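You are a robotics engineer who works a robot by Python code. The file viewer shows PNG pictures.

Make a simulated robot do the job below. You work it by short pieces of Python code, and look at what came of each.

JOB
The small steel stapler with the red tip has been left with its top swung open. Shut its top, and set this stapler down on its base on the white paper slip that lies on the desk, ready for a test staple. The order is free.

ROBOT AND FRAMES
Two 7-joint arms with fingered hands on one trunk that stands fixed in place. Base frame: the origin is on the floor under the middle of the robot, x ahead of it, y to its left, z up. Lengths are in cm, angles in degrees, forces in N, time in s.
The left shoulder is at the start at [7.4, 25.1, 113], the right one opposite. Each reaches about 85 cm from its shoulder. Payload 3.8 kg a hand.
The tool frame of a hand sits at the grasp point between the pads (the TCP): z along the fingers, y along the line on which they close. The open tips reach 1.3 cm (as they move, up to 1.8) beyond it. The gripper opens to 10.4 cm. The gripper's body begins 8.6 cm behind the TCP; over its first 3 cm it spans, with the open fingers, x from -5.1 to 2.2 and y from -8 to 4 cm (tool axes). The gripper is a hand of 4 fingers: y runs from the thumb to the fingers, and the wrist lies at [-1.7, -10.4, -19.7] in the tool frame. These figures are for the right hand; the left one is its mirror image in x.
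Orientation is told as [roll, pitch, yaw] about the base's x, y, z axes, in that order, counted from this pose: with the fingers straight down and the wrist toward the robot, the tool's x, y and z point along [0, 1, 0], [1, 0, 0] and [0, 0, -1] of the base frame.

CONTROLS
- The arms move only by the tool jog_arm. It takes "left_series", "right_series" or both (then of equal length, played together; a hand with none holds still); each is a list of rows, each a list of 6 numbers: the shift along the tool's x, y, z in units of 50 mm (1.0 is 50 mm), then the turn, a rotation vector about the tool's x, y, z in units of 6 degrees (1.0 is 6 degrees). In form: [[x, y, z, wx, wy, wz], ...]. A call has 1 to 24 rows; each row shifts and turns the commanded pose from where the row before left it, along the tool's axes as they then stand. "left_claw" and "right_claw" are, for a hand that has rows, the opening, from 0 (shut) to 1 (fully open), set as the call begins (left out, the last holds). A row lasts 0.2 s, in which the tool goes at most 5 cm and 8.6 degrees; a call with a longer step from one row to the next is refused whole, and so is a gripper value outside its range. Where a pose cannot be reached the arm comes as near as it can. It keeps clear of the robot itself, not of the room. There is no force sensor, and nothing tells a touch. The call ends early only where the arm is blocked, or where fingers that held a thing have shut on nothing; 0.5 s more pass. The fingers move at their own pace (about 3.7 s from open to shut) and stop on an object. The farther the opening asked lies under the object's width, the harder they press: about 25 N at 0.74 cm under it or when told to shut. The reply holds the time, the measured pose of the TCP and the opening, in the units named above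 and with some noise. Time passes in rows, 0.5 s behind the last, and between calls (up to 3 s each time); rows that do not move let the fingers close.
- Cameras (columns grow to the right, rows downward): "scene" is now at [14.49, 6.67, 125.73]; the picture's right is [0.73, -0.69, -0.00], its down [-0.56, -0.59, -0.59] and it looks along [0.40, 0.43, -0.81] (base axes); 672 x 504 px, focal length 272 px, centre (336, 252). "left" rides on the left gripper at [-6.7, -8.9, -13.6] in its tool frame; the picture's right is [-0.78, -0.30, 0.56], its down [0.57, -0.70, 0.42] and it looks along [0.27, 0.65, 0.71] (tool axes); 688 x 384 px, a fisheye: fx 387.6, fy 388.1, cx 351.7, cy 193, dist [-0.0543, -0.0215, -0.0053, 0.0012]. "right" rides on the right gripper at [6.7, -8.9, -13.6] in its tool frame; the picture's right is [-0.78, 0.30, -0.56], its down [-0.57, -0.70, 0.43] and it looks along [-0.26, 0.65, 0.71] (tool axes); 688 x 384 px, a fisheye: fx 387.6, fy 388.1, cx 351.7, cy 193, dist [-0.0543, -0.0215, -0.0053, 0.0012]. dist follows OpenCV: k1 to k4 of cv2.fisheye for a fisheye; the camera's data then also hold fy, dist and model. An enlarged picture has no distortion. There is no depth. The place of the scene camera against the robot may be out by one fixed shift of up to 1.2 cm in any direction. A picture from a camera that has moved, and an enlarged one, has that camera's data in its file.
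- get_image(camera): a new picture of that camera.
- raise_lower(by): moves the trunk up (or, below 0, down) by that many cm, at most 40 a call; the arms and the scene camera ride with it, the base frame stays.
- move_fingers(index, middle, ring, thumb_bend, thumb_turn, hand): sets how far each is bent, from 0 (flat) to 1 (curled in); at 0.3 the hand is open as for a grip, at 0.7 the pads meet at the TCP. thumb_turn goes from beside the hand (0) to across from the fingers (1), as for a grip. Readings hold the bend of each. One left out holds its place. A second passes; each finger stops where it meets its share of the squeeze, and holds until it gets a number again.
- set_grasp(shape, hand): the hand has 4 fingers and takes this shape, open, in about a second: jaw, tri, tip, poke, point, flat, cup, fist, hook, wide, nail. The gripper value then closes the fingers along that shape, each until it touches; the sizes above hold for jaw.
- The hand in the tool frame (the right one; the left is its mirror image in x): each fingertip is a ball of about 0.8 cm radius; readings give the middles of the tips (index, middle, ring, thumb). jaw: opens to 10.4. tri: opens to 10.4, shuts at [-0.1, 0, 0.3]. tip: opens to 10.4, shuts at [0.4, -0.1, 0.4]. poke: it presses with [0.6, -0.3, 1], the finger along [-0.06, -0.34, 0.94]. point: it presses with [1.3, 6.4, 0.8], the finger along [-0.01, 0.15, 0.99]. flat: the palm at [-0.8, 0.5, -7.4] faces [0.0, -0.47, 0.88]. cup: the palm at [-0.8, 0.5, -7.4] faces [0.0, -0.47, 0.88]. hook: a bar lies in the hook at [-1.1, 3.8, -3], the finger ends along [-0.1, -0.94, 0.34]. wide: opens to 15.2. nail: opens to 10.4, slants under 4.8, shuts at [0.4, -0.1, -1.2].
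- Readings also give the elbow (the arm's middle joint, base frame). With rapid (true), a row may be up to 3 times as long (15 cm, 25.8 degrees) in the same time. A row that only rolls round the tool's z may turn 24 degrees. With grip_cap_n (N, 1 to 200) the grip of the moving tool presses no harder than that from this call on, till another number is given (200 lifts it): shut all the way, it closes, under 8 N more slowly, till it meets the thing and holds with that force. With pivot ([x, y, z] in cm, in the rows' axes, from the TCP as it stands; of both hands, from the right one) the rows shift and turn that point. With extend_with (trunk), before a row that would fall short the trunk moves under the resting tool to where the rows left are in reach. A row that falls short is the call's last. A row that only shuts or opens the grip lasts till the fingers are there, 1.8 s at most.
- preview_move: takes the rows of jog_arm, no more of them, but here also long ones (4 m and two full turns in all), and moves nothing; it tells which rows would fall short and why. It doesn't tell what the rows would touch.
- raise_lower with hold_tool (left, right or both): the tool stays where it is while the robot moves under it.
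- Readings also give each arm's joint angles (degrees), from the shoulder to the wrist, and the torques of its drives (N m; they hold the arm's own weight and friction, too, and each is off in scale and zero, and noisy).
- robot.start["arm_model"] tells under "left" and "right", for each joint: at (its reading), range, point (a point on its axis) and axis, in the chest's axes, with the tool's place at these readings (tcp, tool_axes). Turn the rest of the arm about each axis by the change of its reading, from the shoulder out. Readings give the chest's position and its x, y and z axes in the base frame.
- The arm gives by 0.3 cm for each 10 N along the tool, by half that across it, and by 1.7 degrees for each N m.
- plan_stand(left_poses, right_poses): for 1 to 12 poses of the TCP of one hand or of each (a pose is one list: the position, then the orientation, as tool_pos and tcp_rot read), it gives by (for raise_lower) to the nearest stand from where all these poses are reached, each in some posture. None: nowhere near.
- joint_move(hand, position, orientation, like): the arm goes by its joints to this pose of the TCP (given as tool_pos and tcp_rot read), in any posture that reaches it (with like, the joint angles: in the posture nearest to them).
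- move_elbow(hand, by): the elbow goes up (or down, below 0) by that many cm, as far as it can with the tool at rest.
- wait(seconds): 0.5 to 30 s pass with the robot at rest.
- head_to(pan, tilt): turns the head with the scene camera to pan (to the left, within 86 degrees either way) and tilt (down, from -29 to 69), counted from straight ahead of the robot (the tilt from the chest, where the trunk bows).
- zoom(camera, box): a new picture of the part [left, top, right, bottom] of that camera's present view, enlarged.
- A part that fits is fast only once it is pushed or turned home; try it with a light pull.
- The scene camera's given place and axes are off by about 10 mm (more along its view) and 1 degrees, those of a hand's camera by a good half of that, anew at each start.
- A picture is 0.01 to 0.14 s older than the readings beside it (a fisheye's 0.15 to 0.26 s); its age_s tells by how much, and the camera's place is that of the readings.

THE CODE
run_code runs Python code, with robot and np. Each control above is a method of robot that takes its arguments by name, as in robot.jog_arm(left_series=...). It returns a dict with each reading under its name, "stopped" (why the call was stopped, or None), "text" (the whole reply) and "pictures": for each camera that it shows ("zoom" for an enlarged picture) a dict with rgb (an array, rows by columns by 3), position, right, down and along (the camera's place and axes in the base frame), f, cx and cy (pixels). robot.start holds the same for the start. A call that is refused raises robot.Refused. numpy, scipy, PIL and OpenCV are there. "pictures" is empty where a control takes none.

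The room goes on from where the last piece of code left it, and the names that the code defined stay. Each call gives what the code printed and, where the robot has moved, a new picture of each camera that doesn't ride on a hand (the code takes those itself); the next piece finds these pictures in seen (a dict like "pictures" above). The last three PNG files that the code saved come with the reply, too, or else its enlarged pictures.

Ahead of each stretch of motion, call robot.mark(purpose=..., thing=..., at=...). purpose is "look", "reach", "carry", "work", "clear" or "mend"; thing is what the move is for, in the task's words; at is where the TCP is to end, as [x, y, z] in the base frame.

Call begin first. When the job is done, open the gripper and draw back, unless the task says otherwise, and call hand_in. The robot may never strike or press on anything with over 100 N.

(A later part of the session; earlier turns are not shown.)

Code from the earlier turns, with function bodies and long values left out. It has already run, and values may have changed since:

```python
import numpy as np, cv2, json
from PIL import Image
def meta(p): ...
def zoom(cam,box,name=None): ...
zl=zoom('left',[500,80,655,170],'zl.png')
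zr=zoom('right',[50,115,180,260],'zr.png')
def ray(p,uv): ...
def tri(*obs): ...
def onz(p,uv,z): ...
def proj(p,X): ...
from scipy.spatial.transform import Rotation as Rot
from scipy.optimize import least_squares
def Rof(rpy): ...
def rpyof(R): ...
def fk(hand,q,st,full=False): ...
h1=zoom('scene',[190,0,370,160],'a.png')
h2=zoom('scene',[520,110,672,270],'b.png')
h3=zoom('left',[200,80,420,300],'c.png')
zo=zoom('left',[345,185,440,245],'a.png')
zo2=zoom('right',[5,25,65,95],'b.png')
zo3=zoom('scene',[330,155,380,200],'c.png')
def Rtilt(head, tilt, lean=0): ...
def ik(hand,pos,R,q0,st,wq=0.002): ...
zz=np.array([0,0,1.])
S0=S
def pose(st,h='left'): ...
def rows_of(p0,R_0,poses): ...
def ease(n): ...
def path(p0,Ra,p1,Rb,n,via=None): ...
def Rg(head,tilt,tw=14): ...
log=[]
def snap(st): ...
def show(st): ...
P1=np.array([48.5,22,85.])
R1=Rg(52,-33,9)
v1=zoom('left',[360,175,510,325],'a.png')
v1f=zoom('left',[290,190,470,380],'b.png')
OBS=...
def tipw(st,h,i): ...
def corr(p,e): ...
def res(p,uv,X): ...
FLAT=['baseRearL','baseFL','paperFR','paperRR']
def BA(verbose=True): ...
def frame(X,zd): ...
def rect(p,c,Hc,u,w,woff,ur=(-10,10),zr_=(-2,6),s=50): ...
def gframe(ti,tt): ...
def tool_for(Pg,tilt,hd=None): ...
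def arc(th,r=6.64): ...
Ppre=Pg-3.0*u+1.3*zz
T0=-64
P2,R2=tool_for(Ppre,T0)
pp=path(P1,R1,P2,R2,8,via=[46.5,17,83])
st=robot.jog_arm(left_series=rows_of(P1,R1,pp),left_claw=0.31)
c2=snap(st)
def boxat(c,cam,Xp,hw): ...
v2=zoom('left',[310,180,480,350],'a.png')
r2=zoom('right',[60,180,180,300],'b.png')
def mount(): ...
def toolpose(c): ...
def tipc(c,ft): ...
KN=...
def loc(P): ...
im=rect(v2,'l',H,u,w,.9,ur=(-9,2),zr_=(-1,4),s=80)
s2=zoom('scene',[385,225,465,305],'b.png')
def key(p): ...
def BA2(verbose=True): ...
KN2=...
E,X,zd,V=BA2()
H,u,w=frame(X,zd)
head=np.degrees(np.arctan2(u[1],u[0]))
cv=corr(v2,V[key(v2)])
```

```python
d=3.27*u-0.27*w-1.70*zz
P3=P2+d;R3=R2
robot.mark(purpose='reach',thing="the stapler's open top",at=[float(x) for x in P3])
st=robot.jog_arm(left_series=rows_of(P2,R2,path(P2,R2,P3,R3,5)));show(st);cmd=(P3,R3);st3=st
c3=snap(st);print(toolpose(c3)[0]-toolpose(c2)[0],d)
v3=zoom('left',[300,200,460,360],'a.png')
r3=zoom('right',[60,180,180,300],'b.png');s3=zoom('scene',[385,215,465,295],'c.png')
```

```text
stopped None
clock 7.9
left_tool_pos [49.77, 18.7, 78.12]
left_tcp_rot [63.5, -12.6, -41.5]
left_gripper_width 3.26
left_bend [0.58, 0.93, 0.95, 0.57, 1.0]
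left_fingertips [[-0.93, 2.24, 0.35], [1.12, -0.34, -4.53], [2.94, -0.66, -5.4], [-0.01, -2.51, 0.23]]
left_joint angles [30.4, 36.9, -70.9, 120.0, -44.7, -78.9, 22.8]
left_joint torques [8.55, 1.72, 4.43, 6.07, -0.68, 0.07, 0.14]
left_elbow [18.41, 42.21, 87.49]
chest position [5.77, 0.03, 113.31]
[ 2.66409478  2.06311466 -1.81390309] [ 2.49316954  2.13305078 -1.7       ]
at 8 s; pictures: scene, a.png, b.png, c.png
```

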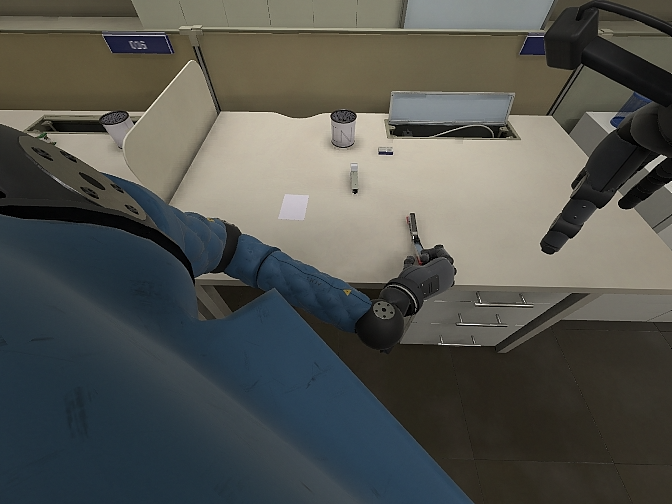

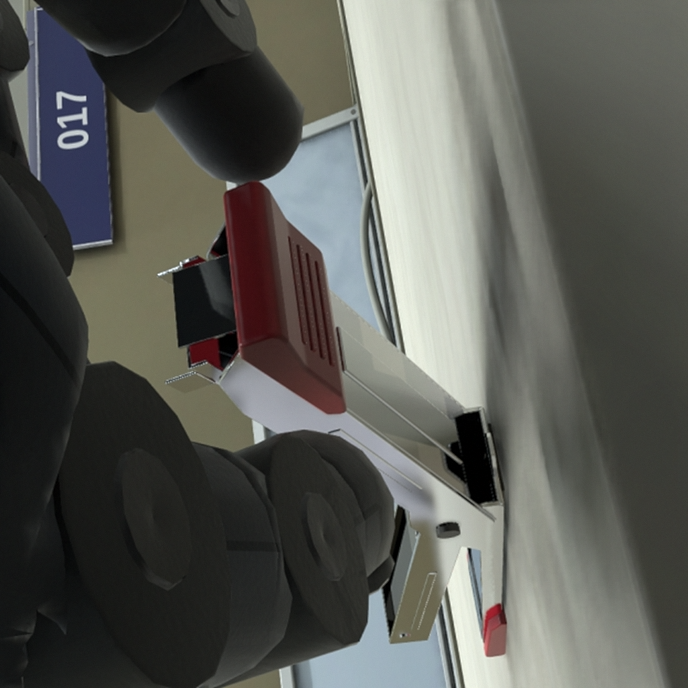

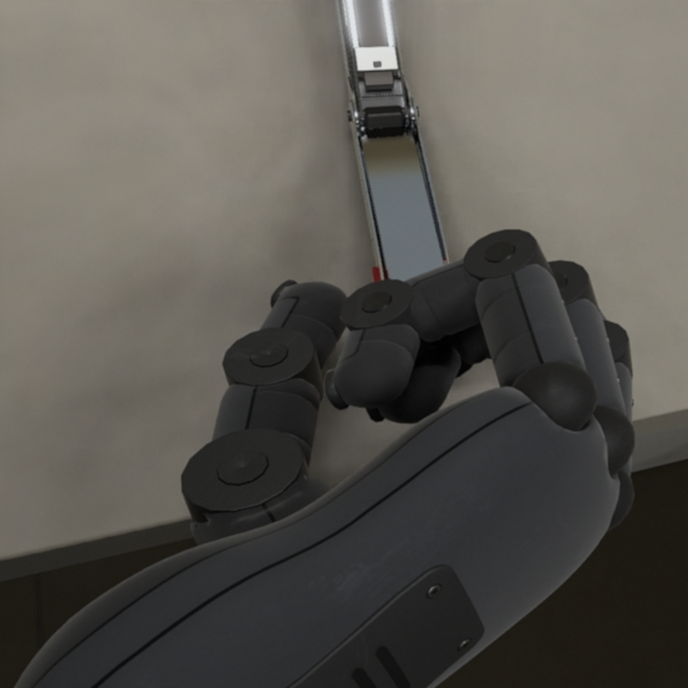

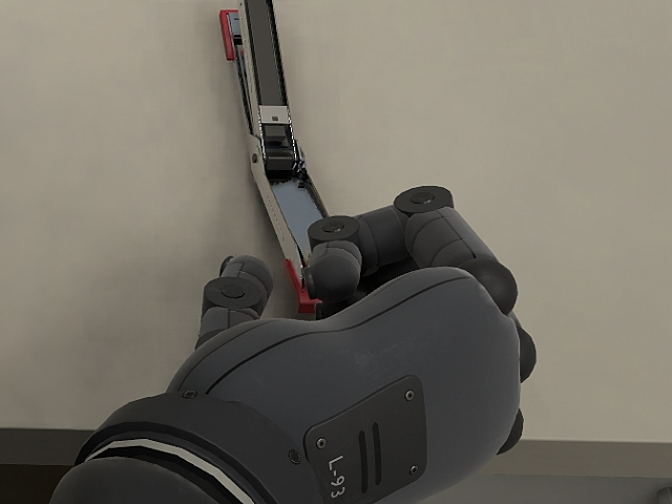

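```python
for n,uv in {'hingeL':(448,529),'capTipL':(287,340),'capTipR':(261,183),'capTipInL':(246,351),'baseEndL':(503,503),'magFL':(389,642),'capRearL':(342,413),'baseFL':(506,655),'baseRearL':(503,606)}.items(): OBS[n].append(('l',v3,uv))
for n,uv in {'hole':(377,64),'hingeL':(349,116)}.items(): OBS[n].append(('r',r3,uv))
for n,uv in {'hole':(275,118),'hingeL':(255,158),'capTipL':(299,313)}.items(): OBS[n].append(('s',s3,uv))
KN2+=[('l',v3,(240,118),v3,[-.88,2.26,.42],.07),('l',v3,(321,503),v3,[0,-2.51,.27],.15),('r',r3,(313,316),v3,[0,-2.51,.27],.08),('s',s3,(249,280),v3,[0,-2.51,.27],.08)]
E,X,zd,V=BA2()
H,u,w=frame(X,zd);head=np.degrees(np.arctan2(u[1],u[0]));print(H,head)
cv=corr(v3,V[key(v3)]);print(toolpose(cv)[0],P3,'tips',loc(tipc(cv,[-.88,2.26,.42])),loc(tipc(cv,[0,-2.51,.27])))
print('closed tips',loc(tipc(cv,[-.8,1.6,.42])),loc(tipc(cv,[0,-1.8,.29])))
for n in ['capRearL','capTipL','capTipR','wallTipL']: print(n,loc(X[n]))
```

```text
rms 0.8349541422327115 desk 75.05177592663068
s [-0.91  0.57  1.12  0.8   0.    0.26]
l [-0.43 -0.3   0.39  0.24  0.44  0.17]
r [ 0.26 -0.04 -0.15  0.21 -0.08  0.17]
[ 14.49   6.67 125.73] [-0.01  0.01  0.01  0.03  0.01  0.01]
[ 14.53   6.56 125.71] [-0.01  0.01 -0.    0.   -0.01  0.01]
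[30.5  10.99 77.92] [-0.12 -0.07  0.03 -0.11  0.27 -0.18]
[ 31.99  37.63 113.2 ] [-0.11 -0.05  0.12  0.11 -0.23  0.03]
[33.15 13.08 76.15] [-0.08 -0.06 -0.1  -0.11 -0.09  0.17]
[33.49 15.67 92.34] [0.11 0.03 0.   0.18 0.03 0.02]
[ 37.7   11.66 117.06] [-0.   -0.04 -0.03  0.04 -0.01  0.05]
[ 37.71  11.67 117.05] [-0.02 -0.06  0.01  0.04 -0.01  0.03]
[ 37.83  11.78 117.22] [ 0.04  0.1   0.02 -0.06  0.01 -0.06]
hole [55.46 24.57 76.34] [0.02, 0.01, 0.01, 0.0, 0.0, 0.01, 0.01]
magFL [59.24 29.15 77.11] [0.06, 0.03, 0.01, 0.05, 0.06, 0.05]
magFR [60.07 28.36 77.08] [0.06, 0.02, 0.03, 0.05, 0.05]
hingeL [53.79 24.09 75.88] [0.02, 0.01, 0.02, 0.01, 0.01, 0.01, 0.01, 0.0, 0.03]
capRearL [49.92 20.29 77.  ] [0.05, 0.06, 0.04, 0.02]
wallTipL [48.64 18.82 77.91] [0.03, 0.01, 0.02]
wallTipR [49.77 17.71 77.87] [0.01, 0.01]
capTipL [48.18 18.56 77.44] [0.05, 0.05, 0.01, 0.02, 0.03, 0.0, 0.05, 0.03]
capTipR [49.5  17.25 77.45] [0.08, 0.06, 0.01, 0.01, 0.06, 0.0, 0.03]
capTipInL [48.29 18.69 77.86] [0.02, 0.04, 0.02, 0.01]
baseRearL [57.76 28.04 74.98] [0.06, 0.1, 0.15]
baseFL [59.42 29.85 75.08] [0.06, 0.1, 0.1]
baseEndL [53.53 23.66 75.06] [0.01, 0.02, 0.01, 0.01]
paperFR [47.07 52.75 75.09] [0.07, 0.02]
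paperRR [40.32 46.7  75.05] [0.02, 0.0]
twinFL [61.32 51.35 78.76] [0.02, 0.01, 0.05]
twinFR [62.65 50.09 78.8 ] [0.01, 0.0, 0.0]
twinRL [59.63 49.54 78.12] [0.03, 0.03, 0.02]
twinHinge [56.28 45.82 76.06] [0.01, 0.03]
[array([ 0.04, -0.02]), array([-0.11,  0.02]), array([-0.06,  0.05]), array([ 0.11, -0.01]), array([0.14, 0.11]), array([-0.01, -0.07]), array([0.07, 0.02]), array([ 0.33, -0.09]), array([0.02, 0.01]), array([-0.12,  0.08]), array([-0.07,  0.02]), array([0.03, 0.03]), array([-0.09,  0.08]), array([ 0.01, -0.07]), array([0.01, 0.08])]
[54.40006361 23.48203552 75.88006983] 45.098077265702265
[49.6543304  18.62403187 78.12037179] [49.85547281 18.68294989 78.04019914] tips [-6.66 -2.48  1.78] [-6.7   2.37  1.57]
closed tips [-6.66 -1.82  1.71] [-6.64  1.67  1.72]
capRearL [-5.42  0.93  1.12]
capTipL [-7.88  0.93  1.56]
capTipR [-7.88 -0.93  1.57]
wallTipL [-7.37  0.79  2.03]
at 8 s; pictures: none, as the robot has not moved
```

```python
st=robot.jog_arm(left_series=[[0]*6],left_claw=0,grip_cap_n=12);show(st);st4=st
c4=snap(st);print(toolpose(c4)[0])
v4=zoom('left',[300,200,460,360],'a.png')
r4=zoom('right',[40,115,190,265],'b.png');s4=zoom('scene',[385,205,465,285],'c.png')
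```

```text
stopped None
clock 9.4
left_tool_pos [49.75, 18.7, 78.11]
left_tcp_rot [63.4, -12.6, -41.4]
left_gripper_width 1.13
left_bend [0.68, 0.96, 0.98, 0.64, 1.0]
left_fingertips [[-0.8, 1.16, 0.36], [1.1, -0.28, -5.14], [2.97, -0.74, -5.87], [0.27, -1.67, 0.34]]
left_joint angles [30.4, 36.9, -70.9, 120.0, -44.7, -78.9, 22.8]
left_joint torques [8.22, 1.14, 4.43, 6.11, -0.75, 0.0, 0.11]
left_elbow [18.41, 42.21, 87.49]
chest position [5.76, 0.03, 113.31]
[49.74284836 18.70560942 78.0255902 ]
at 9 s; pictures: scene, a.png, b.png, c.png
```

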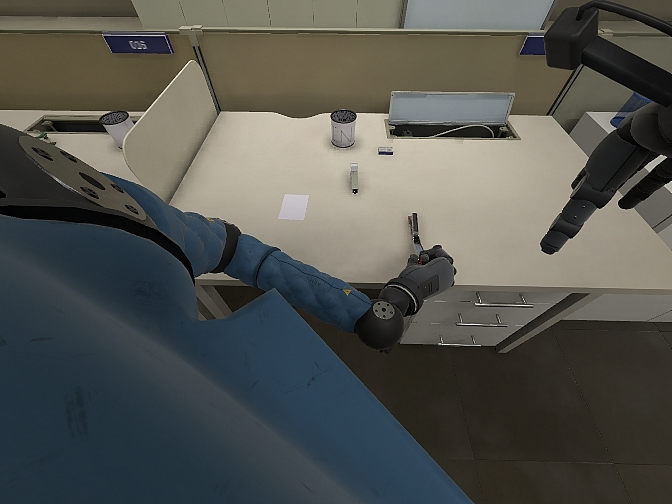

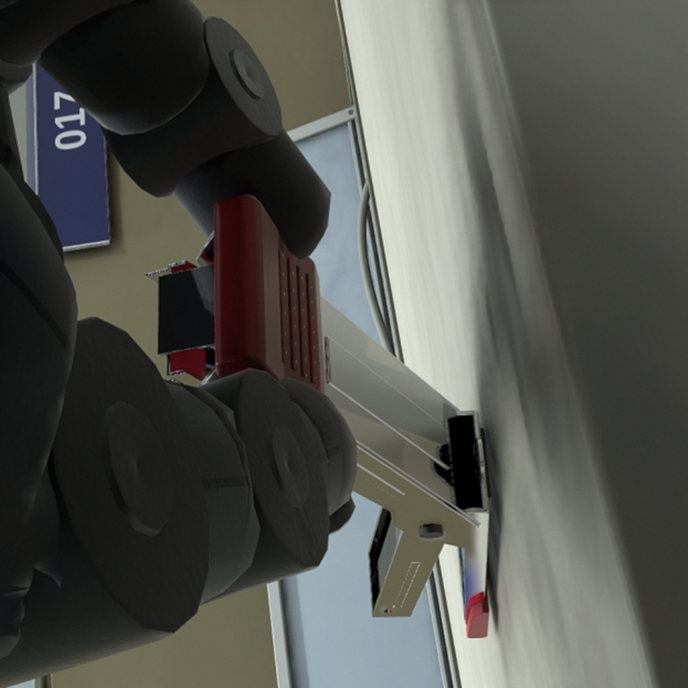

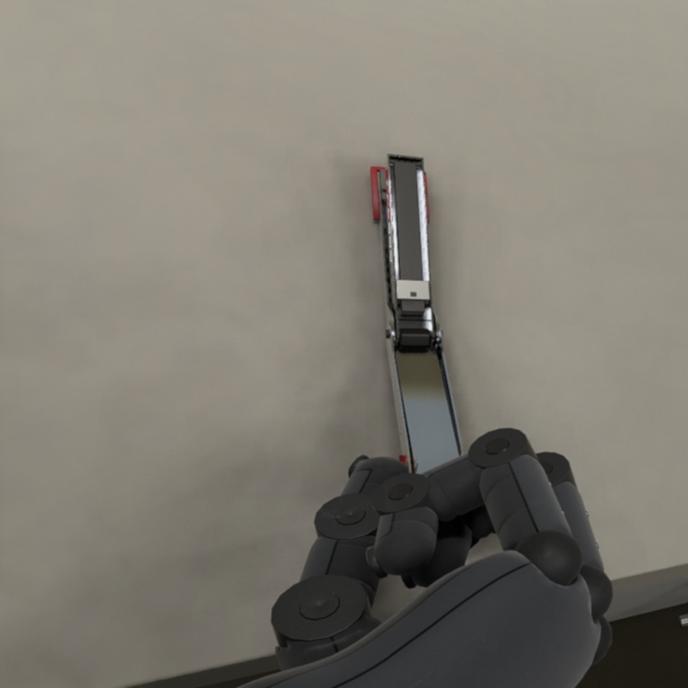

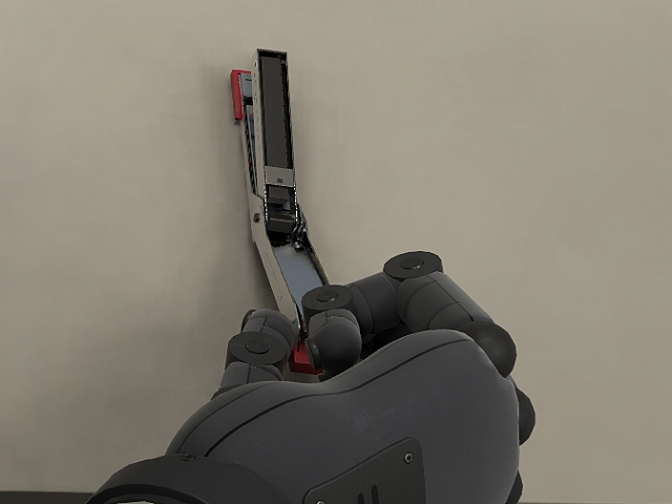

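```python
MB={n:loc(X[n]) for n in ['hole','magFL','magFR','hingeL','baseEndL']};MB['hingeR']=MB['hingeL']*[1,-1,1]
MB['baseFL']=np.array([8.0,.96,-.78]);MB['baseRearL']=np.array([5.55,.96,-.8]);MB['baseEndR']=MB['baseEndL']*[1,-1,1]
MT={n:loc(X[n]) for n in ['capTipL','capTipR','capRearL','wallTipL','wallTipR','capTipInL']};MT['capRearR']=MT['capRearL']*[1,-1,1]
print(MB,MT)
def mp(n,a): return MB[n] if n in MB else Rot.from_rotvec([0,np.radians(a),0]).apply(MT[n])
def fit(obs,x0,fixa=False,flat=False):
    keys=sorted({key(p) for c,p,d in obs})
    def f(x):
        R=Rot.from_euler('xyz',x[3:6],degrees=True).as_matrix();r=[x[7:]/np.tile([.1,.1,.1,.12,.12,.12],len(keys)),[(x[6]-x0[6])*(10 if fixa else .01)]]
        if flat: r.append([(x[2]-75.88)/.05,x[3]/.1,x[4]/.1])
        for c,p,d in obs:
            i=7+6*keys.index(key(p));q=corr(corr(p,x[i:i+6]),E[c])
            for n,uv in d.items(): r.append(res(q,uv,x[:3]+R@mp(n,x[6]))/.04)
        return np.concatenate(r)
    s=least_squares(f,np.r_[x0,np.zeros(6*len(keys))],loss='soft_l1');print('fit',s.x[:7].round(2),'rms',np.sqrt(np.mean(s.fun**2)).round(2))
    return s.x[:7],{k:s.x[7+6*i:13+6*i] for i,k in enumerate(keys)}
x4,V4=fit([('l',v4,dict(hingeL=(431,530),magFL=(373,616),magFR=(369,548),capTipR=(251,196),baseEndL=(490,510))),
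('r',r4,dict(hole=(413,294),magFL=(388,154),magFR=(423,158),hingeL=(388,334),hingeR=(440,335))),
('s',s4,dict(hole=(280,180),magFL=(257,49),magFR=(286,52),hingeL=(256,217),capTipL=(294,371)))],np.r_[H,0,0,45,0])
pt,Rt=toolpose(corr(v4,V4[key(v4)]));Rs=Rot.from_euler('xyz',x4[3:6],degrees=True).as_matrix()
print(pt,P3,[ (Rs.T@(pt+Rt@np.array(st['left_fingertips'][i])-x4[:3])).round(2) for i in (0,3)])
```

```text
{'hole': array([1.51, 0.01, 0.45]), 'magFL': array([7.43, 0.57, 1.23]), 'magFR': array([ 7.46, -0.57,  1.2 ]), 'hingeL': array([-0.  ,  0.86,  0.  ]), 'baseEndL': array([-0.49,  0.74, -0.82]), 'hingeR': array([-0.  , -0.86,  0.  ]), 'baseFL': array([ 8.  ,  0.96, -0.78]), 'baseRearL': array([ 5.55,  0.96, -0.8 ]), 'baseEndR': array([-0.49, -0.74, -0.82])} {'capTipL': array([-7.88,  0.93,  1.56]), 'capTipR': array([-7.88, -0.93,  1.57]), 'capRearL': array([-5.42,  0.93,  1.12]), 'wallTipL': array([-7.37,  0.79,  2.03]), 'wallTipR': array([-7.36, -0.8 ,  1.99]), 'capTipInL': array([-7.71,  0.95,  1.98]), 'capRearR': array([-5.42, -0.93,  1.12])}
fit [ 5.436e+01  2.342e+01  7.593e+01  5.550e+00 -6.000e-02  4.210e+01
  7.500e-01] rms 0.46
[49.74687845 18.68175229 78.04409236] [49.85547281 18.68294989 78.04019914] [array([-6.48, -1.59,  1.68]), array([-6.36,  1.44,  1.71])]
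at 9 s; pictures: none, as the robot has not moved
```

```python
off=P3-pt;Roff=Rt.T@R3
H4=x4[:3].copy();tl=Rs.T@(pt-H4);Rl=Rs.T@Rt;pin=np.array([-6.42,0,1.70])
def swing(a,ah=None):
    ah=a if ah is None else ah
    Rb=Rot.from_euler('xyz',[x4[3]*max(0,1-a/25),0,x4[5]],degrees=True).as_matrix()
    Ry=lambda t:Rot.from_rotvec([0,np.radians(t),0]).as_matrix()
    P=H4+Rb@(Ry(a)@pin+Ry(ah)@(tl-pin))
    return P+off,Rb@Ry(ah)@Rl@Roff
pp=[swing(65*s) for s in ease(13)]
rest=[swing(a,min(a,106)) for a in range(75,156,10)]
pv=robot.preview_move(left_series=rows_of(P3,R3,pp+rest));print(pv['text'])
if 'fall short' not in pv['text']:
    robot.mark(purpose='work',thing="the stapler's top",at=[float(x) for x in swing(149,106)[0]])
    st=robot.jog_arm(left_series=rows_of(P3,R3,pp));show(st);cmd=pp[-1];st5=st
    c5=snap(st);print(toolpose(c5)[0],cmd[0])
    v5=zoom('left',[300,170,510,380],'a.png')
    r5=zoom('right',[40,115,190,265],'b.png');s5=zoom('scene',[375,190,465,280],'c.png')
```

```text
every row is in reach
left fingertips at the last pose, as now bent (base frame): [[60.2, 26.6, 77.3], [62.2, 31.3, 80.4], [62.7, 33.1, 79.8], [58.2, 28.8, 77.2]]
stopped None
clock 13.2
left_tool_pos [53.94, 22.54, 82.86]
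left_tcp_rot [-1.5, -2.1, -28.4]
left_gripper_width 1.05
left_bend [0.67, 1.0, 1.0, 0.64, 1.0]
left_fingertips [[-0.75, 1.13, 0.5], [1.11, -0.29, -5.74], [2.97, -0.37, -6.51], [-0.01, -1.72, 0.3]]
left_joint angles [45.3, 50.5, -41.6, 113.1, 51.7, -66.0, 18.5]
left_joint torques [10.92, 4.22, 6.62, 4.04, -0.02, 0.43, 0.01]
left_elbow [22.64, 48.81, 96.64]
chest position [5.79, 0.07, 113.29]
[53.8548327  22.5667355  83.00824845] [53.9894855  22.69708265 82.81029482]
at 13 s; pictures: scene, a.png, b.png, c.png
```

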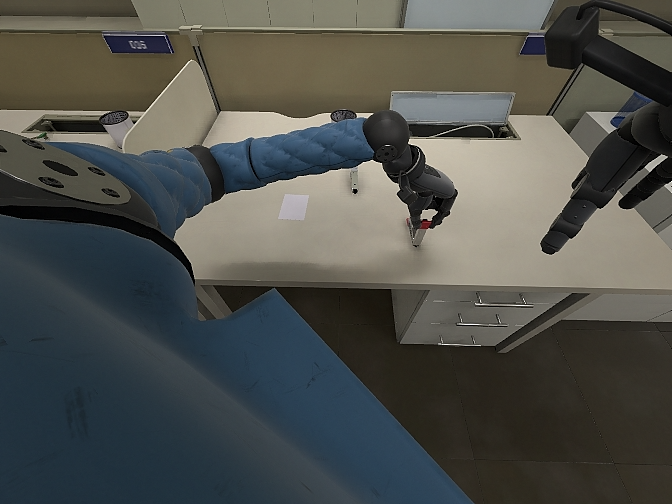

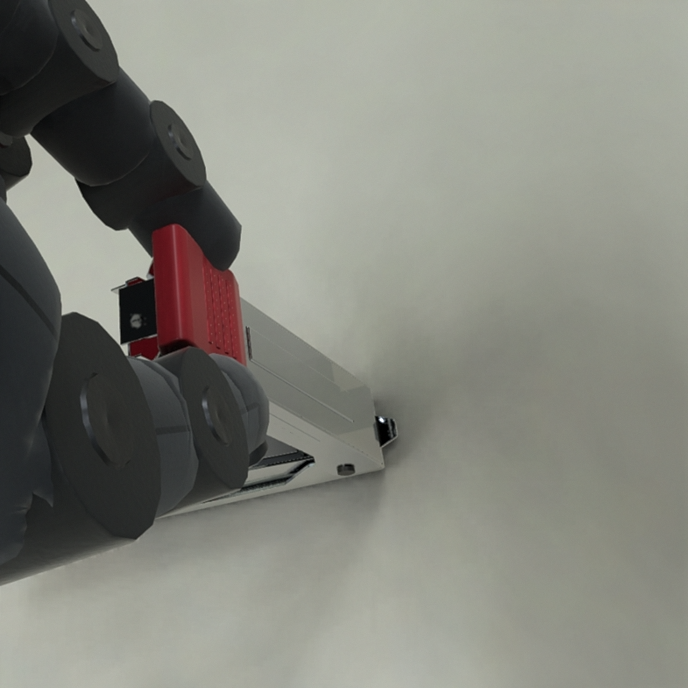

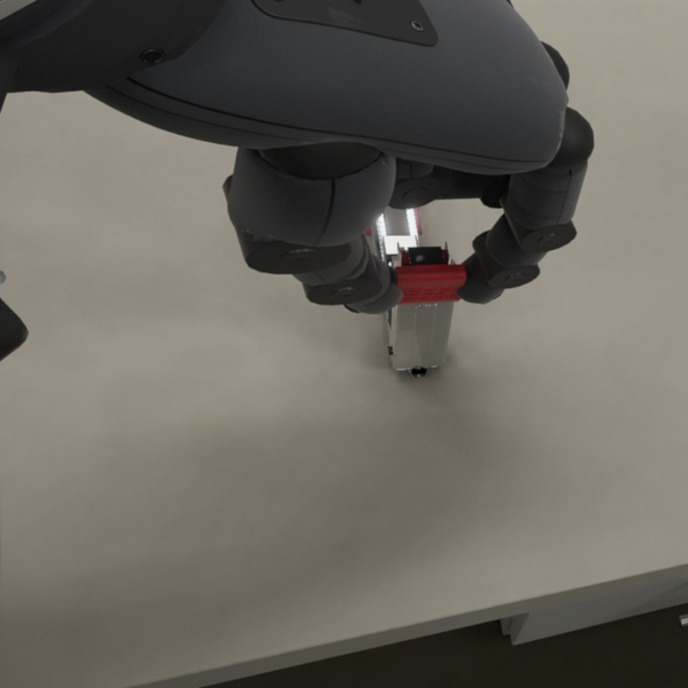

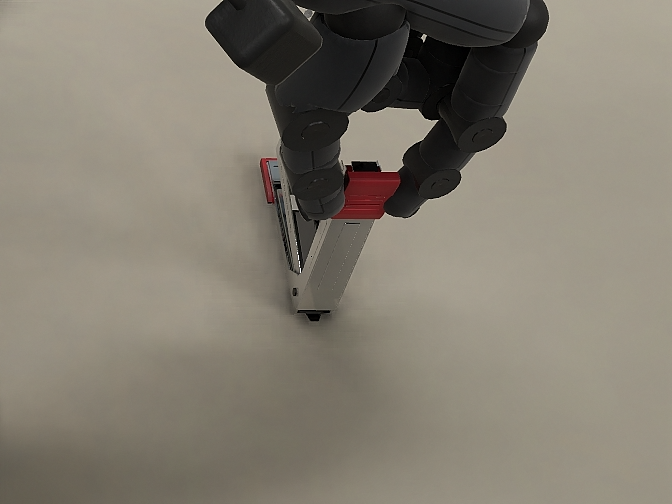

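```python
x5,V5=fit([('l',v5,dict(hingeL=(346,470),capTipR=(180,226),capRearR=(236,277))),
('r',r5,dict(hingeL=(390,350),capTipL=(398,270),capTipR=(465,269),capRearL=(399,303),capRearR=(459,301))),
('s',s5,dict(hingeL=(294,292),baseFL=(261,161),baseRearL=(268,203),capTipR=(400,175),capRearR=(381,218),baseEndL=(296,313),baseEndR=(331,313)))],np.r_[H4,0,0,42,65])
pt5,Rt5=toolpose(corr(v5,V5[key(v5)]));Rs5=Rot.from_euler('xyz',x5[3:6],degrees=True).as_matrix()
print(pt5,[ Rot.from_rotvec([0,-np.radians(x5[6]),0]).apply(Rs5.T@(pt5+Rt5@np.array(st['left_fingertips'][i])-x5[:3])).round(2) for i in (0,3)])
print('twin',[ (n,loc(X[n]-X['twinHinge']+H)) for n in X if n.startswith('twin')])
```

```text
fit [53.88 22.93 75.98  0.43  0.13 45.54 70.59] rms 1.41
[53.87424381 22.60636046 83.03535938] [array([-6.47, -1.49,  1.57]), array([-6.56,  1.46,  1.52])]
twin [('twinFL', array([7.48, 0.33, 2.71])), ('twinFR', array([ 7.52, -1.5 ,  2.75])), ('twinRL', array([5.  , 0.25, 2.07])), ('twinHinge', array([0., 0., 0.]))]
at 13 s; pictures: none, as the robot has not moved
```

```python
P5,R5=cmd
off=P5-pt5;Roff=Rt5.T@R5
H5=x5[:3].copy();Rb=Rot.from_euler('z',x5[5],degrees=True).as_matrix()
Ry=lambda t:Rot.from_rotvec([0,np.radians(t),0]).as_matrix()
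pin=np.array([-6.51,0,1.55]);a5=x5[6]
tl=Rb.T@(pt5-H5)-Ry(a5)@pin;Rl=Rb.T@Rt5
def swing2(a):
    da=a-a5;ah=32*np.tanh(da/32)
    P=H5-zz*0.1*min(1,da/40)+Rb@(Ry(a)@pin+Ry(ah)@tl)
    return P+off*np.array([1,1,max(0,1-da/60)]),Rb@Ry(ah)@Rl@Roff
pp=[swing2(a5+(148-a5)*s) for s in ease(14)]
pv=robot.preview_move(left_series=rows_of(P5,R5,pp));print(pv['text'],off)
if 'fall short' not in pv['text']:
    robot.mark(purpose='work',thing="the stapler's top",at=[float(x) for x in pp[-1][0]])
    st=robot.jog_arm(left_series=rows_of(P5,R5,pp));show(st);cmd=pp[-1];st6=st
    c6=snap(st);print(toolpose(c6)[0],cmd[0])
    v6=zoom('left',[310,170,520,380],'a.png')
    r6=zoom('right',[60,105,160,205],'b.png');s6=zoom('scene',[385,195,445,255],'c.png')
```

```text
every row is in reach
left fingertips at the last pose, as now bent (base frame): [[59.4, 26.4, 78.1], [61.2, 31.0, 82.5], [62.0, 32.9, 82.2], [57.4, 28.5, 78.2]] [ 0.11524169  0.0907222  -0.22506456]
stopped None
clock 16.9
left_tool_pos [58.91, 27.72, 78.25]
left_tcp_rot [-31.9, 6.8, -30.1]
left_gripper_width 1.05
left_bend [0.67, 1.0, 1.0, 0.64, 1.0]
left_fingertips [[-0.75, 1.13, 0.5], [1.11, -0.29, -5.74], [2.97, -0.37, -6.51], [-0.01, -1.72, 0.3]]
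left_joint angles [53.2, 40.0, -37.2, 65.4, 89.8, -72.3, -14.2]
left_joint torques [16.07, 4.24, 5.79, 4.48, 0.52, 0.17, 0.07]
left_elbow [27.44, 44.38, 96.24]
chest position [5.83, 0.13, 113.05]
[58.82333827 27.77839644 78.21387714] [59.02353655 27.82615734 78.11323421]
at 17 s; pictures: scene, a.png, b.png, c.png
```

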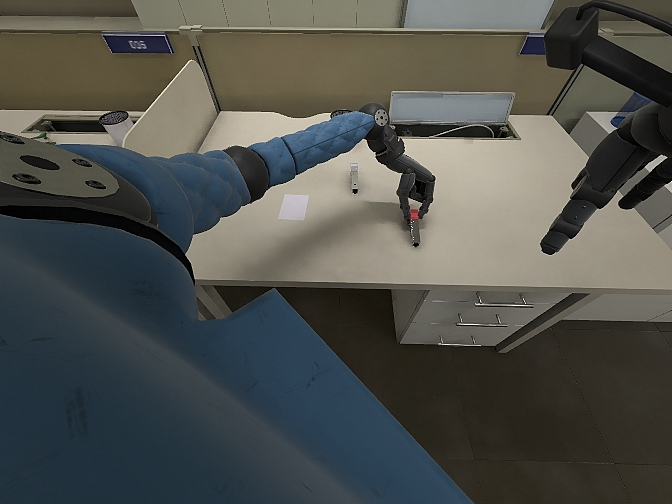

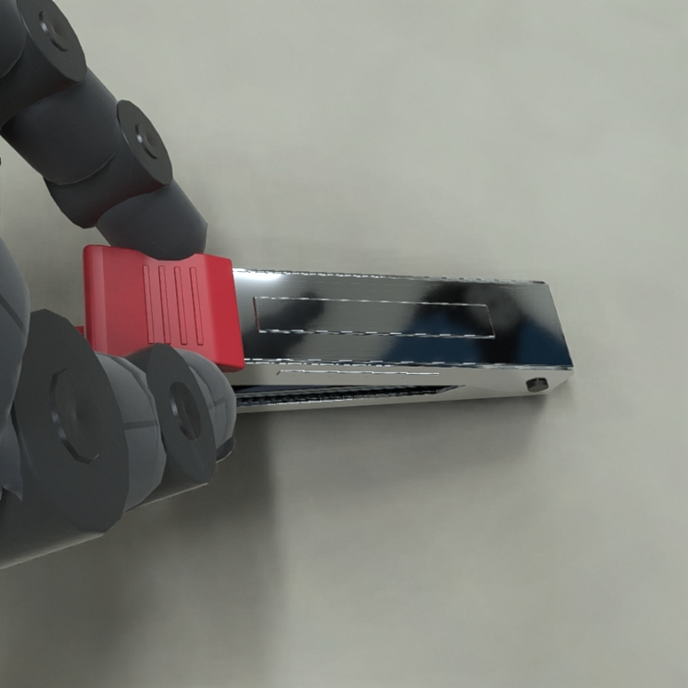

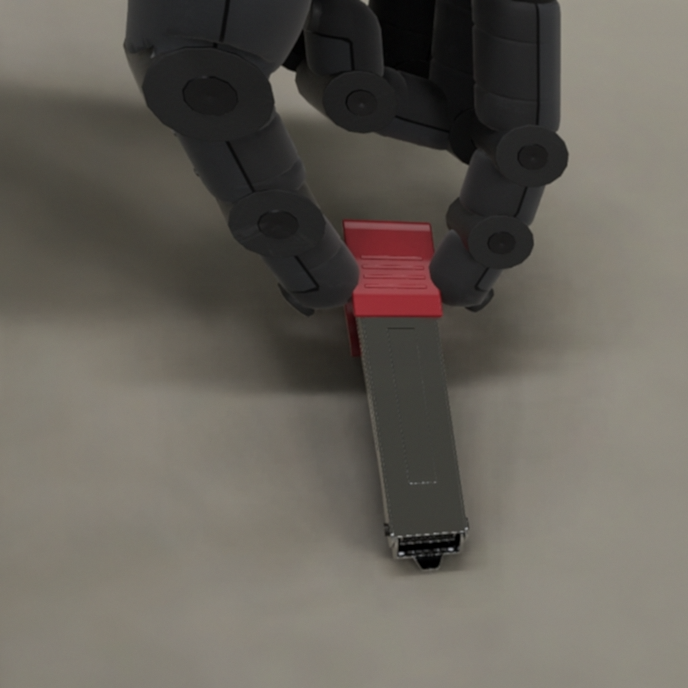

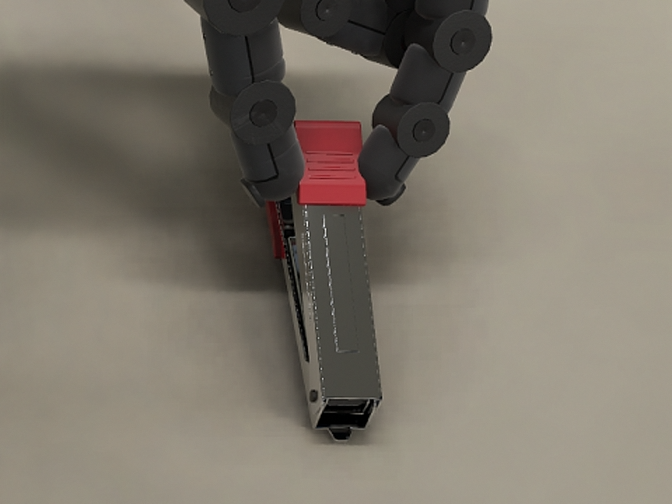

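```python
xt,_=fit([('l',zo,dict(hingeL=(505,427),capTipL=(91,334),capTipR=(120,242),capRearL=(204,357),capRearR=(232,266))),
('r',zo2,dict(capTipL=(365,279),capTipR=(441,294),capRearL=(372,334),capRearR=(449,346))),
('s',zo3,dict(capTipL=(295,100),capTipR=(368,100),capRearL=(297,181),capRearR=(372,181),hingeL=(305,385),baseRearL=(291,264)))],np.r_[57,45,75.9,0,0,45,148])
x6,V6=fit([('l',v6,dict(hingeL=(538,385),capTipR=(103,247),capRearR=(230,260),capRearL=(242,368))),
('r',r6,dict(capTipL=(345,229),capTipR=(431,230),capRearL=(354,314),capRearR=(441,314),hingeL=(385,527),hingeR=(468,522))),
('s',s6,dict(capTipL=(297,126),capTipR=(361,126),capRearL=(300,202),capRearR=(365,202),hingeL=(314,396),baseRearL=(277,258)))],np.r_[H5,0,0,45,148])
pt6,Rt6=toolpose(corr(v6,V6[key(v6)]));Rs6=Rot.from_euler('xyz',x6[3:6],degrees=True).as_matrix()
print(pt6,[ (Rs6.T@(pt6+Rt6@np.array(st['left_fingertips'][i])-x6[:3])).round(2) for i in (0,3)])
Rtw=Rot.from_euler('z',xt[5],degrees=True).as_matrix()
Image.fromarray(np.vstack([rect(corr(v6,V6[key(v6)]),'l',x6[:3],Rs6[:,0],Rs6[:,1],.8,ur=(-2,10),zr_=(-1,4),s=70),rect(s6,'s',x6[:3],Rs6[:,0],Rs6[:,1],.8,ur=(-2,10),zr_=(-1,4),s=70),rect(zo,'l',xt[:3],Rtw[:,0],Rtw[:,1],.8,ur=(-2,10),zr_=(-1,4),s=70)])).save('a.png')
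```

```text
fit [ 56.59  45.11  76.59  -0.46   4.28  46.08 150.53] rms 1.84
fit [ 53.86  23.01  75.92   0.56  -1.44  45.27 150.32] rms 1.58
[58.85175581 27.84083234 78.20851721] [array([ 6.41, -1.43,  1.98]), array([6.4 , 1.52, 2.07])]
at 17 s; pictures: a.png
```

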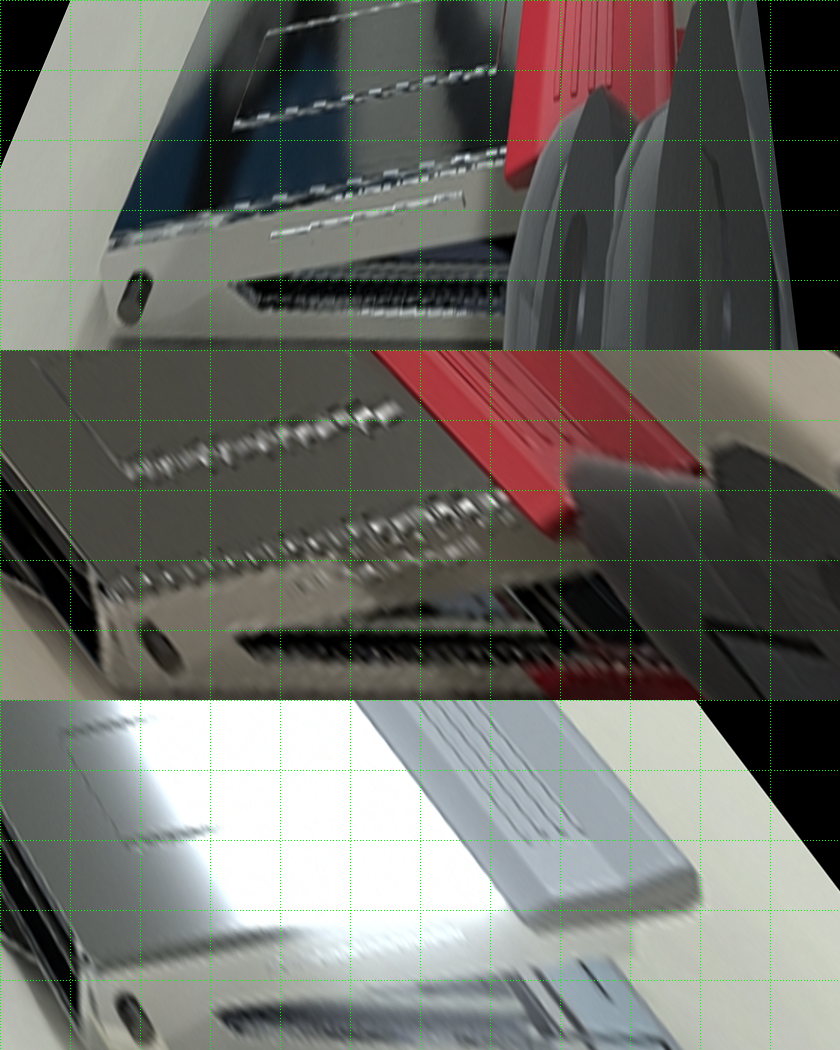

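```python
P6,R6=cmd
dn=Rb@(Ry(153.5)@pin-Ry(149)@pin);print(dn)
P7=P6+dn;R7=R6
robot.mark(purpose='work',thing="the stapler's top",at=[float(x) for x in P7])
st=robot.jog_arm(left_series=rows_of(P6,R6,path(P6,R6,P7,R7,3)));show(st);cmd=(P7,R7);st7=st
c7=snap(st);print(toolpose(c7)[0],cmd[0])
v7=zoom('left',[310,170,520,380],'a.png')
r7=zoom('right',[60,105,160,205],'b.png');s7=zoom('scene',[385,195,445,255],'c.png')
```

```text
[ 0.0974775   0.0993175  -0.50668905]
stopped None
clock 17.6
left_tool_pos [58.96, 27.9, 77.85]
left_tcp_rot [-31.9, 6.7, -30.1]
left_gripper_width 1.05
left_bend [0.67, 1.0, 1.0, 0.64, 1.0]
left_fingertips [[-0.83, 1.06, 0.41], [1.11, -0.29, -5.74], [2.97, -0.37, -6.51], [-0.01, -1.72, 0.3]]
left_joint angles [53.3, 39.6, -37.2, 64.4, 89.8, -72.2, -15.0]
left_joint torques [15.06, 3.42, 4.97, 4.0, 0.3, 0.21, -0.09]
left_elbow [27.57, 43.96, 96.08]
chest position [5.81, 0.13, 113.06]
[59.01351298 27.8968213  77.90125965] [59.12101405 27.92547484 77.60654516]
at 18 s; pictures: scene, a.png, b.png, c.png
```

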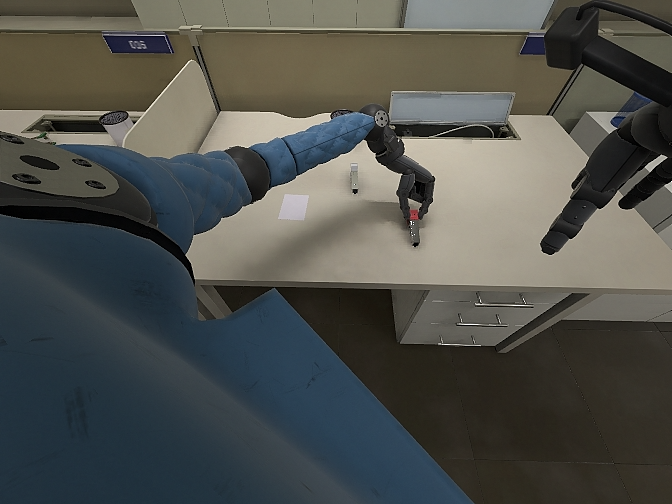

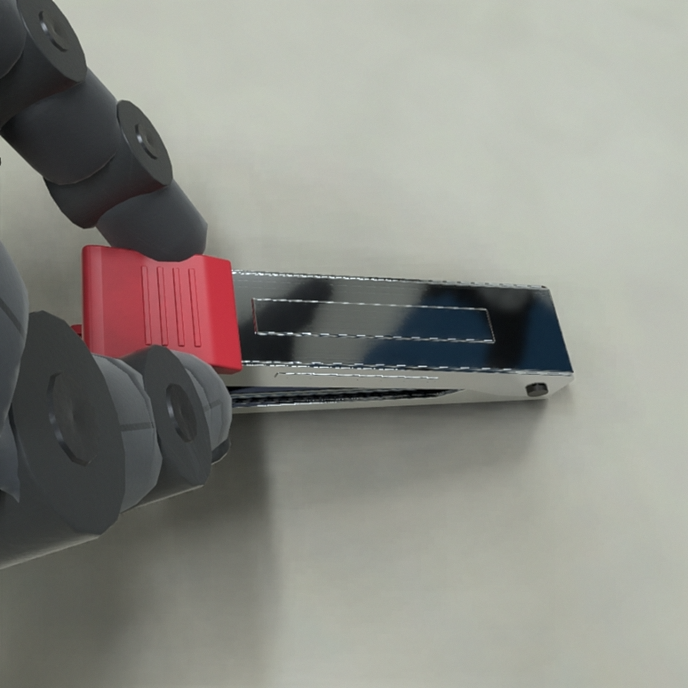

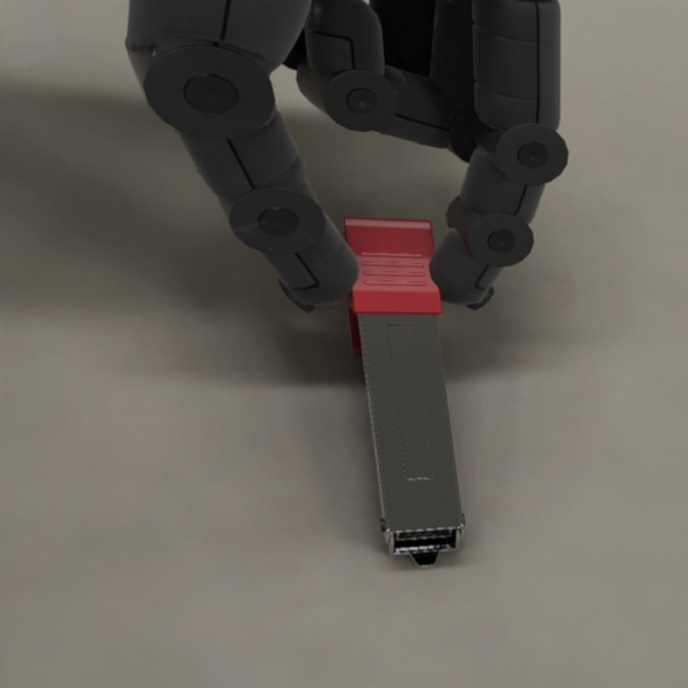

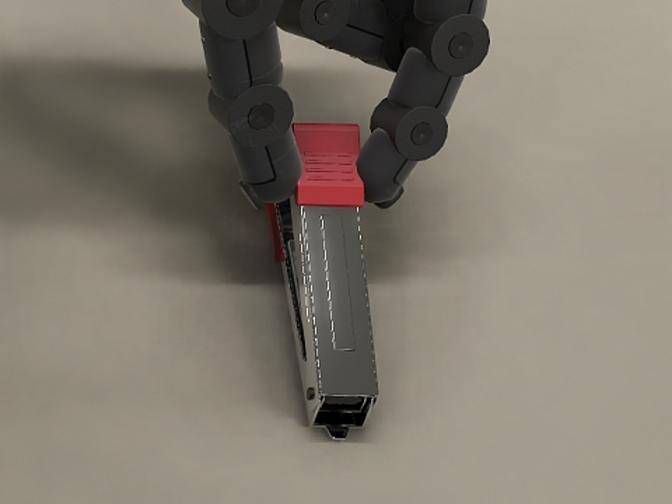

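```python
o7=[('l',v7,dict(hingeL=(537,390),capTipR=(101,247),capRearR=(229,261),capRearL=(240,370))),
('r',r7,dict(capTipL=(345,226),capTipR=(431,228),capRearL=(353,311),capRearR=(440,312),hingeL=(382,525),hingeR=(465,521))),
('s',s7,dict(capTipL=(294,129),capTipR=(359,129),capRearL=(298,203),capRearR=(363,204),hingeL=(311,394),baseRearL=(275,260)))]
o6=[('l',v6,dict(hingeL=(538,385),capTipR=(103,247),capRearR=(230,260),capRearL=(242,368))),
('r',r6,dict(capTipL=(345,229),capTipR=(431,230),capRearL=(354,314),capRearR=(441,314),hingeL=(385,527),hingeR=(468,522))),
('s',s6,dict(capTipL=(297,126),capTipR=(361,126),capRearL=(300,202),capRearR=(365,202),hingeL=(314,396),baseRearL=(277,258)))]
ot=[('l',zo,dict(hingeL=(505,427),capTipL=(91,334),capTipR=(120,242),capRearL=(204,357),capRearR=(232,266),baseFL=(152,404),baseRearL=(263,413))),
('r',zo2,dict(capTipL=(365,279),capTipR=(441,294),capRearL=(372,334),capRearR=(449,346))),
('s',zo3,dict(capTipL=(295,100),capTipR=(368,100),capRearL=(297,181),capRearR=(372,181),hingeL=(305,385),baseRearL=(291,264)))]
for o in (o6,o7): fit(o,x6,flat=True)
fit(ot,xt,flat=True)
x7,V7=fit(o7,x6)
def Jv(st):
    q=np.array(st['left_joint angles']);p0=fk('left',q,st)[0]
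    return np.array([(fk('left',q+np.eye(7)[i]*.1,st)[0]-p0)/100/np.radians(.1) for i in range(7)])
J=Jv(st7);dt=np.array(st7['left_joint torques'])-np.array(st6['left_joint torques']);print(J.round(2),dt,np.linalg.lstsq(J,-dt,rcond=None)[0])
a=zoom('left',[375,270,445,310],'a.png')
```

```text
fit [ 5.3870e+01  2.3000e+01  7.5890e+01  0.0000e+00 -1.0000e-02  4.4960e+01
  1.4957e+02] rms 1.48
fit [ 5.395e+01  2.317e+01  7.585e+01  0.000e+00 -1.000e-02  4.457e+01
  1.497e+02] rms 1.48
fit [5.6860e+01 4.5300e+01 7.5890e+01 1.0000e-02 2.0000e-02 4.6660e+01
 1.5076e+02] rms 1.98
fit [ 54.01  23.18  75.63   0.46  -0.6   44.74 149.91] rms 1.48
[[ 0.35 -0.    0.51]
 [-0.02  0.61  0.02]
 [ 0.21  0.09  0.31]
 [-0.02 -0.26  0.2 ]
 [-0.03 -0.17  0.14]
 [ 0.22 -0.01  0.03]
 [ 0.   -0.03  0.03]] [-1.01 -0.82 -0.82 -0.48 -0.22  0.04 -0.16] [-1.09040552  1.11975452  2.88622404]
at 18 s; pictures: a.png
```

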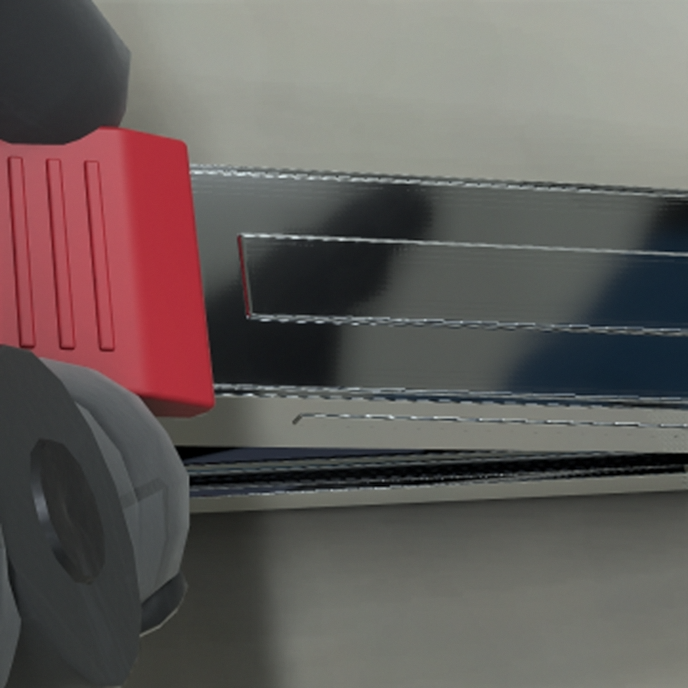

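```python
P8=P7+np.array([0.03,0.0,-0.55]);R8=R7
robot.mark(purpose='work',thing="the stapler's top",at=[float(x) for x in P8])
st=robot.jog_arm(left_series=rows_of(P7,R7,path(P7,R7,P8,R8,3)));show(st);cmd=(P8,R8);st8=st
c8=snap(st);print(toolpose(c8)[0],cmd[0])
dt=np.array(st8['left_joint torques'])-np.array(st6['left_joint torques']);print(dt,np.linalg.lstsq(J,-dt,rcond=None)[0])
v8=zoom('left',[310,170,520,380],'a.png')
r8=zoom('right',[60,105,160,205]);s8=zoom('scene',[385,195,445,255],'c.png');a8=zoom('left',[375,270,445,310],'b.png')
```

```text
stopped None
clock 18.5
left_tool_pos [59.12, 27.79, 77.43]
left_tcp_rot [-32.0, 6.7, -30.1]
left_gripper_width 1.05
left_bend [0.67, 1.0, 1.0, 0.64, 1.0]
left_fingertips [[-0.83, 1.06, 0.41], [1.11, -0.29, -5.74], [2.97, -0.37, -6.51], [0.14, -1.69, 0.26]]
left_joint angles [53.2, 39.1, -37.3, 63.2, 89.7, -71.9, -15.9]
left_joint torques [13.62, 2.88, 4.14, 4.04, 0.32, 0.2, -0.07]
left_elbow [27.44, 43.95, 96.2]
chest position [5.8, 0.13, 113.06]
[59.21135089 27.84062221 77.48381178] [59.15101405 27.92547484 77.05654516]
[-2.45 -1.36 -1.65 -0.44 -0.2   0.03 -0.14] [-0.28168203  2.1329024   4.86735408]
at 19 s; pictures: scene, a.png, c.png, b.png
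```

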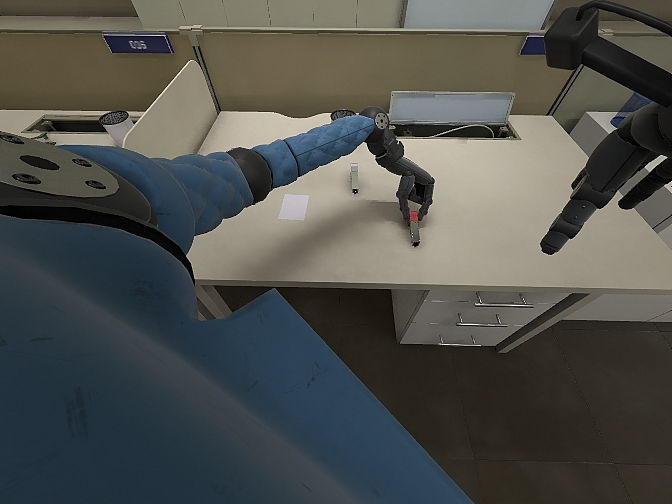

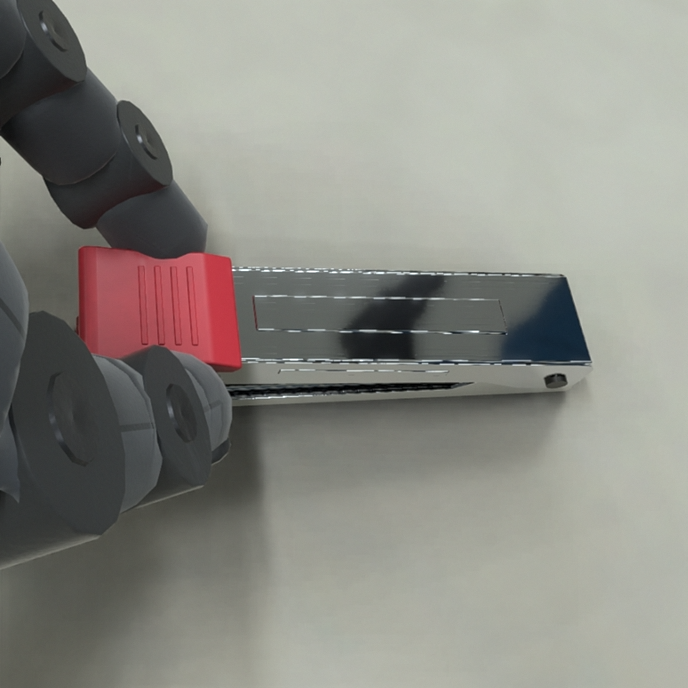

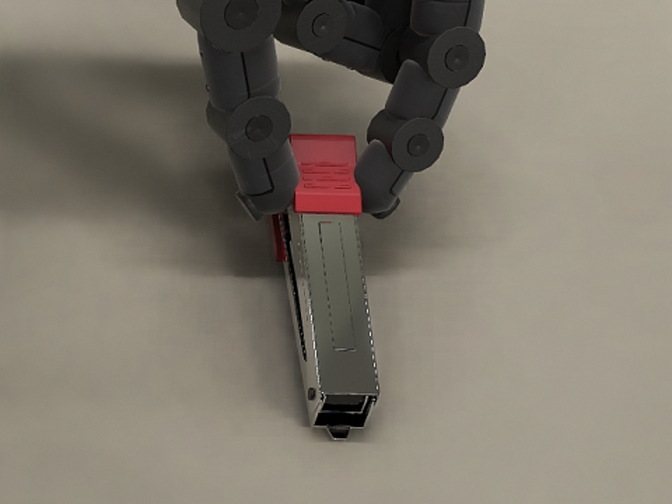

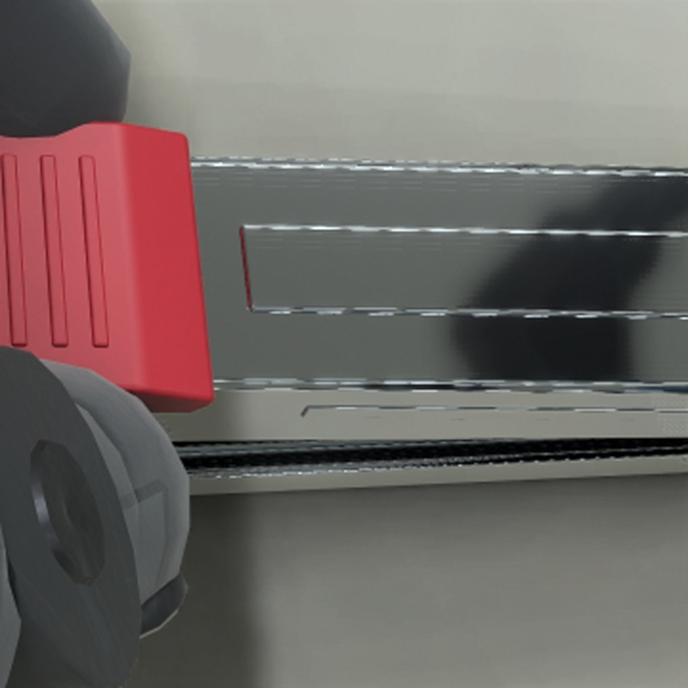

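```python
P9=P6+Rb@(Ry(141)@pin-Ry(149)@pin);R9=R8
robot.mark(purpose='work',thing="the stapler's top",at=[float(x) for x in P9])
st=robot.jog_arm(left_series=rows_of(P8,R8,path(P8,R8,P9,R9,5,via=P6+0.05*u)));show(st);cmd=(P9,R9);st9=st
c9=snap(st);print(toolpose(c9)[0],cmd[0])
v9=zoom('left',[310,170,520,380],'a.png')
r9=zoom('right',[60,105,160,205],'b.png');s9=zoom('scene',[385,195,445,255],'c.png')
```

```text
stopped None
clock 20.0
left_tool_pos [58.8, 27.57, 79.03]
left_tcp_rot [-31.8, 6.8, -30.1]
left_gripper_width 1.04
left_bend [0.67, 1.0, 1.0, 0.64, 1.0]
left_fingertips [[-0.83, 1.06, 0.41], [1.11, -0.29, -5.74], [2.97, -0.37, -6.51], [0.14, -1.69, 0.26]]
left_joint angles [53.3, 40.4, -36.9, 67.2, 89.4, -72.7, -12.6]
left_joint torques [16.09, 3.99, 6.0, 4.59, 0.62, 0.19, 0.04]
left_elbow [26.99, 44.57, 96.28]
chest position [5.84, 0.13, 113.05]
[58.76600616 27.44677085 79.01106197] [58.78271581 27.58079082 78.98124516]
at 20 s; pictures: scene, a.png, b.png, c.png
```

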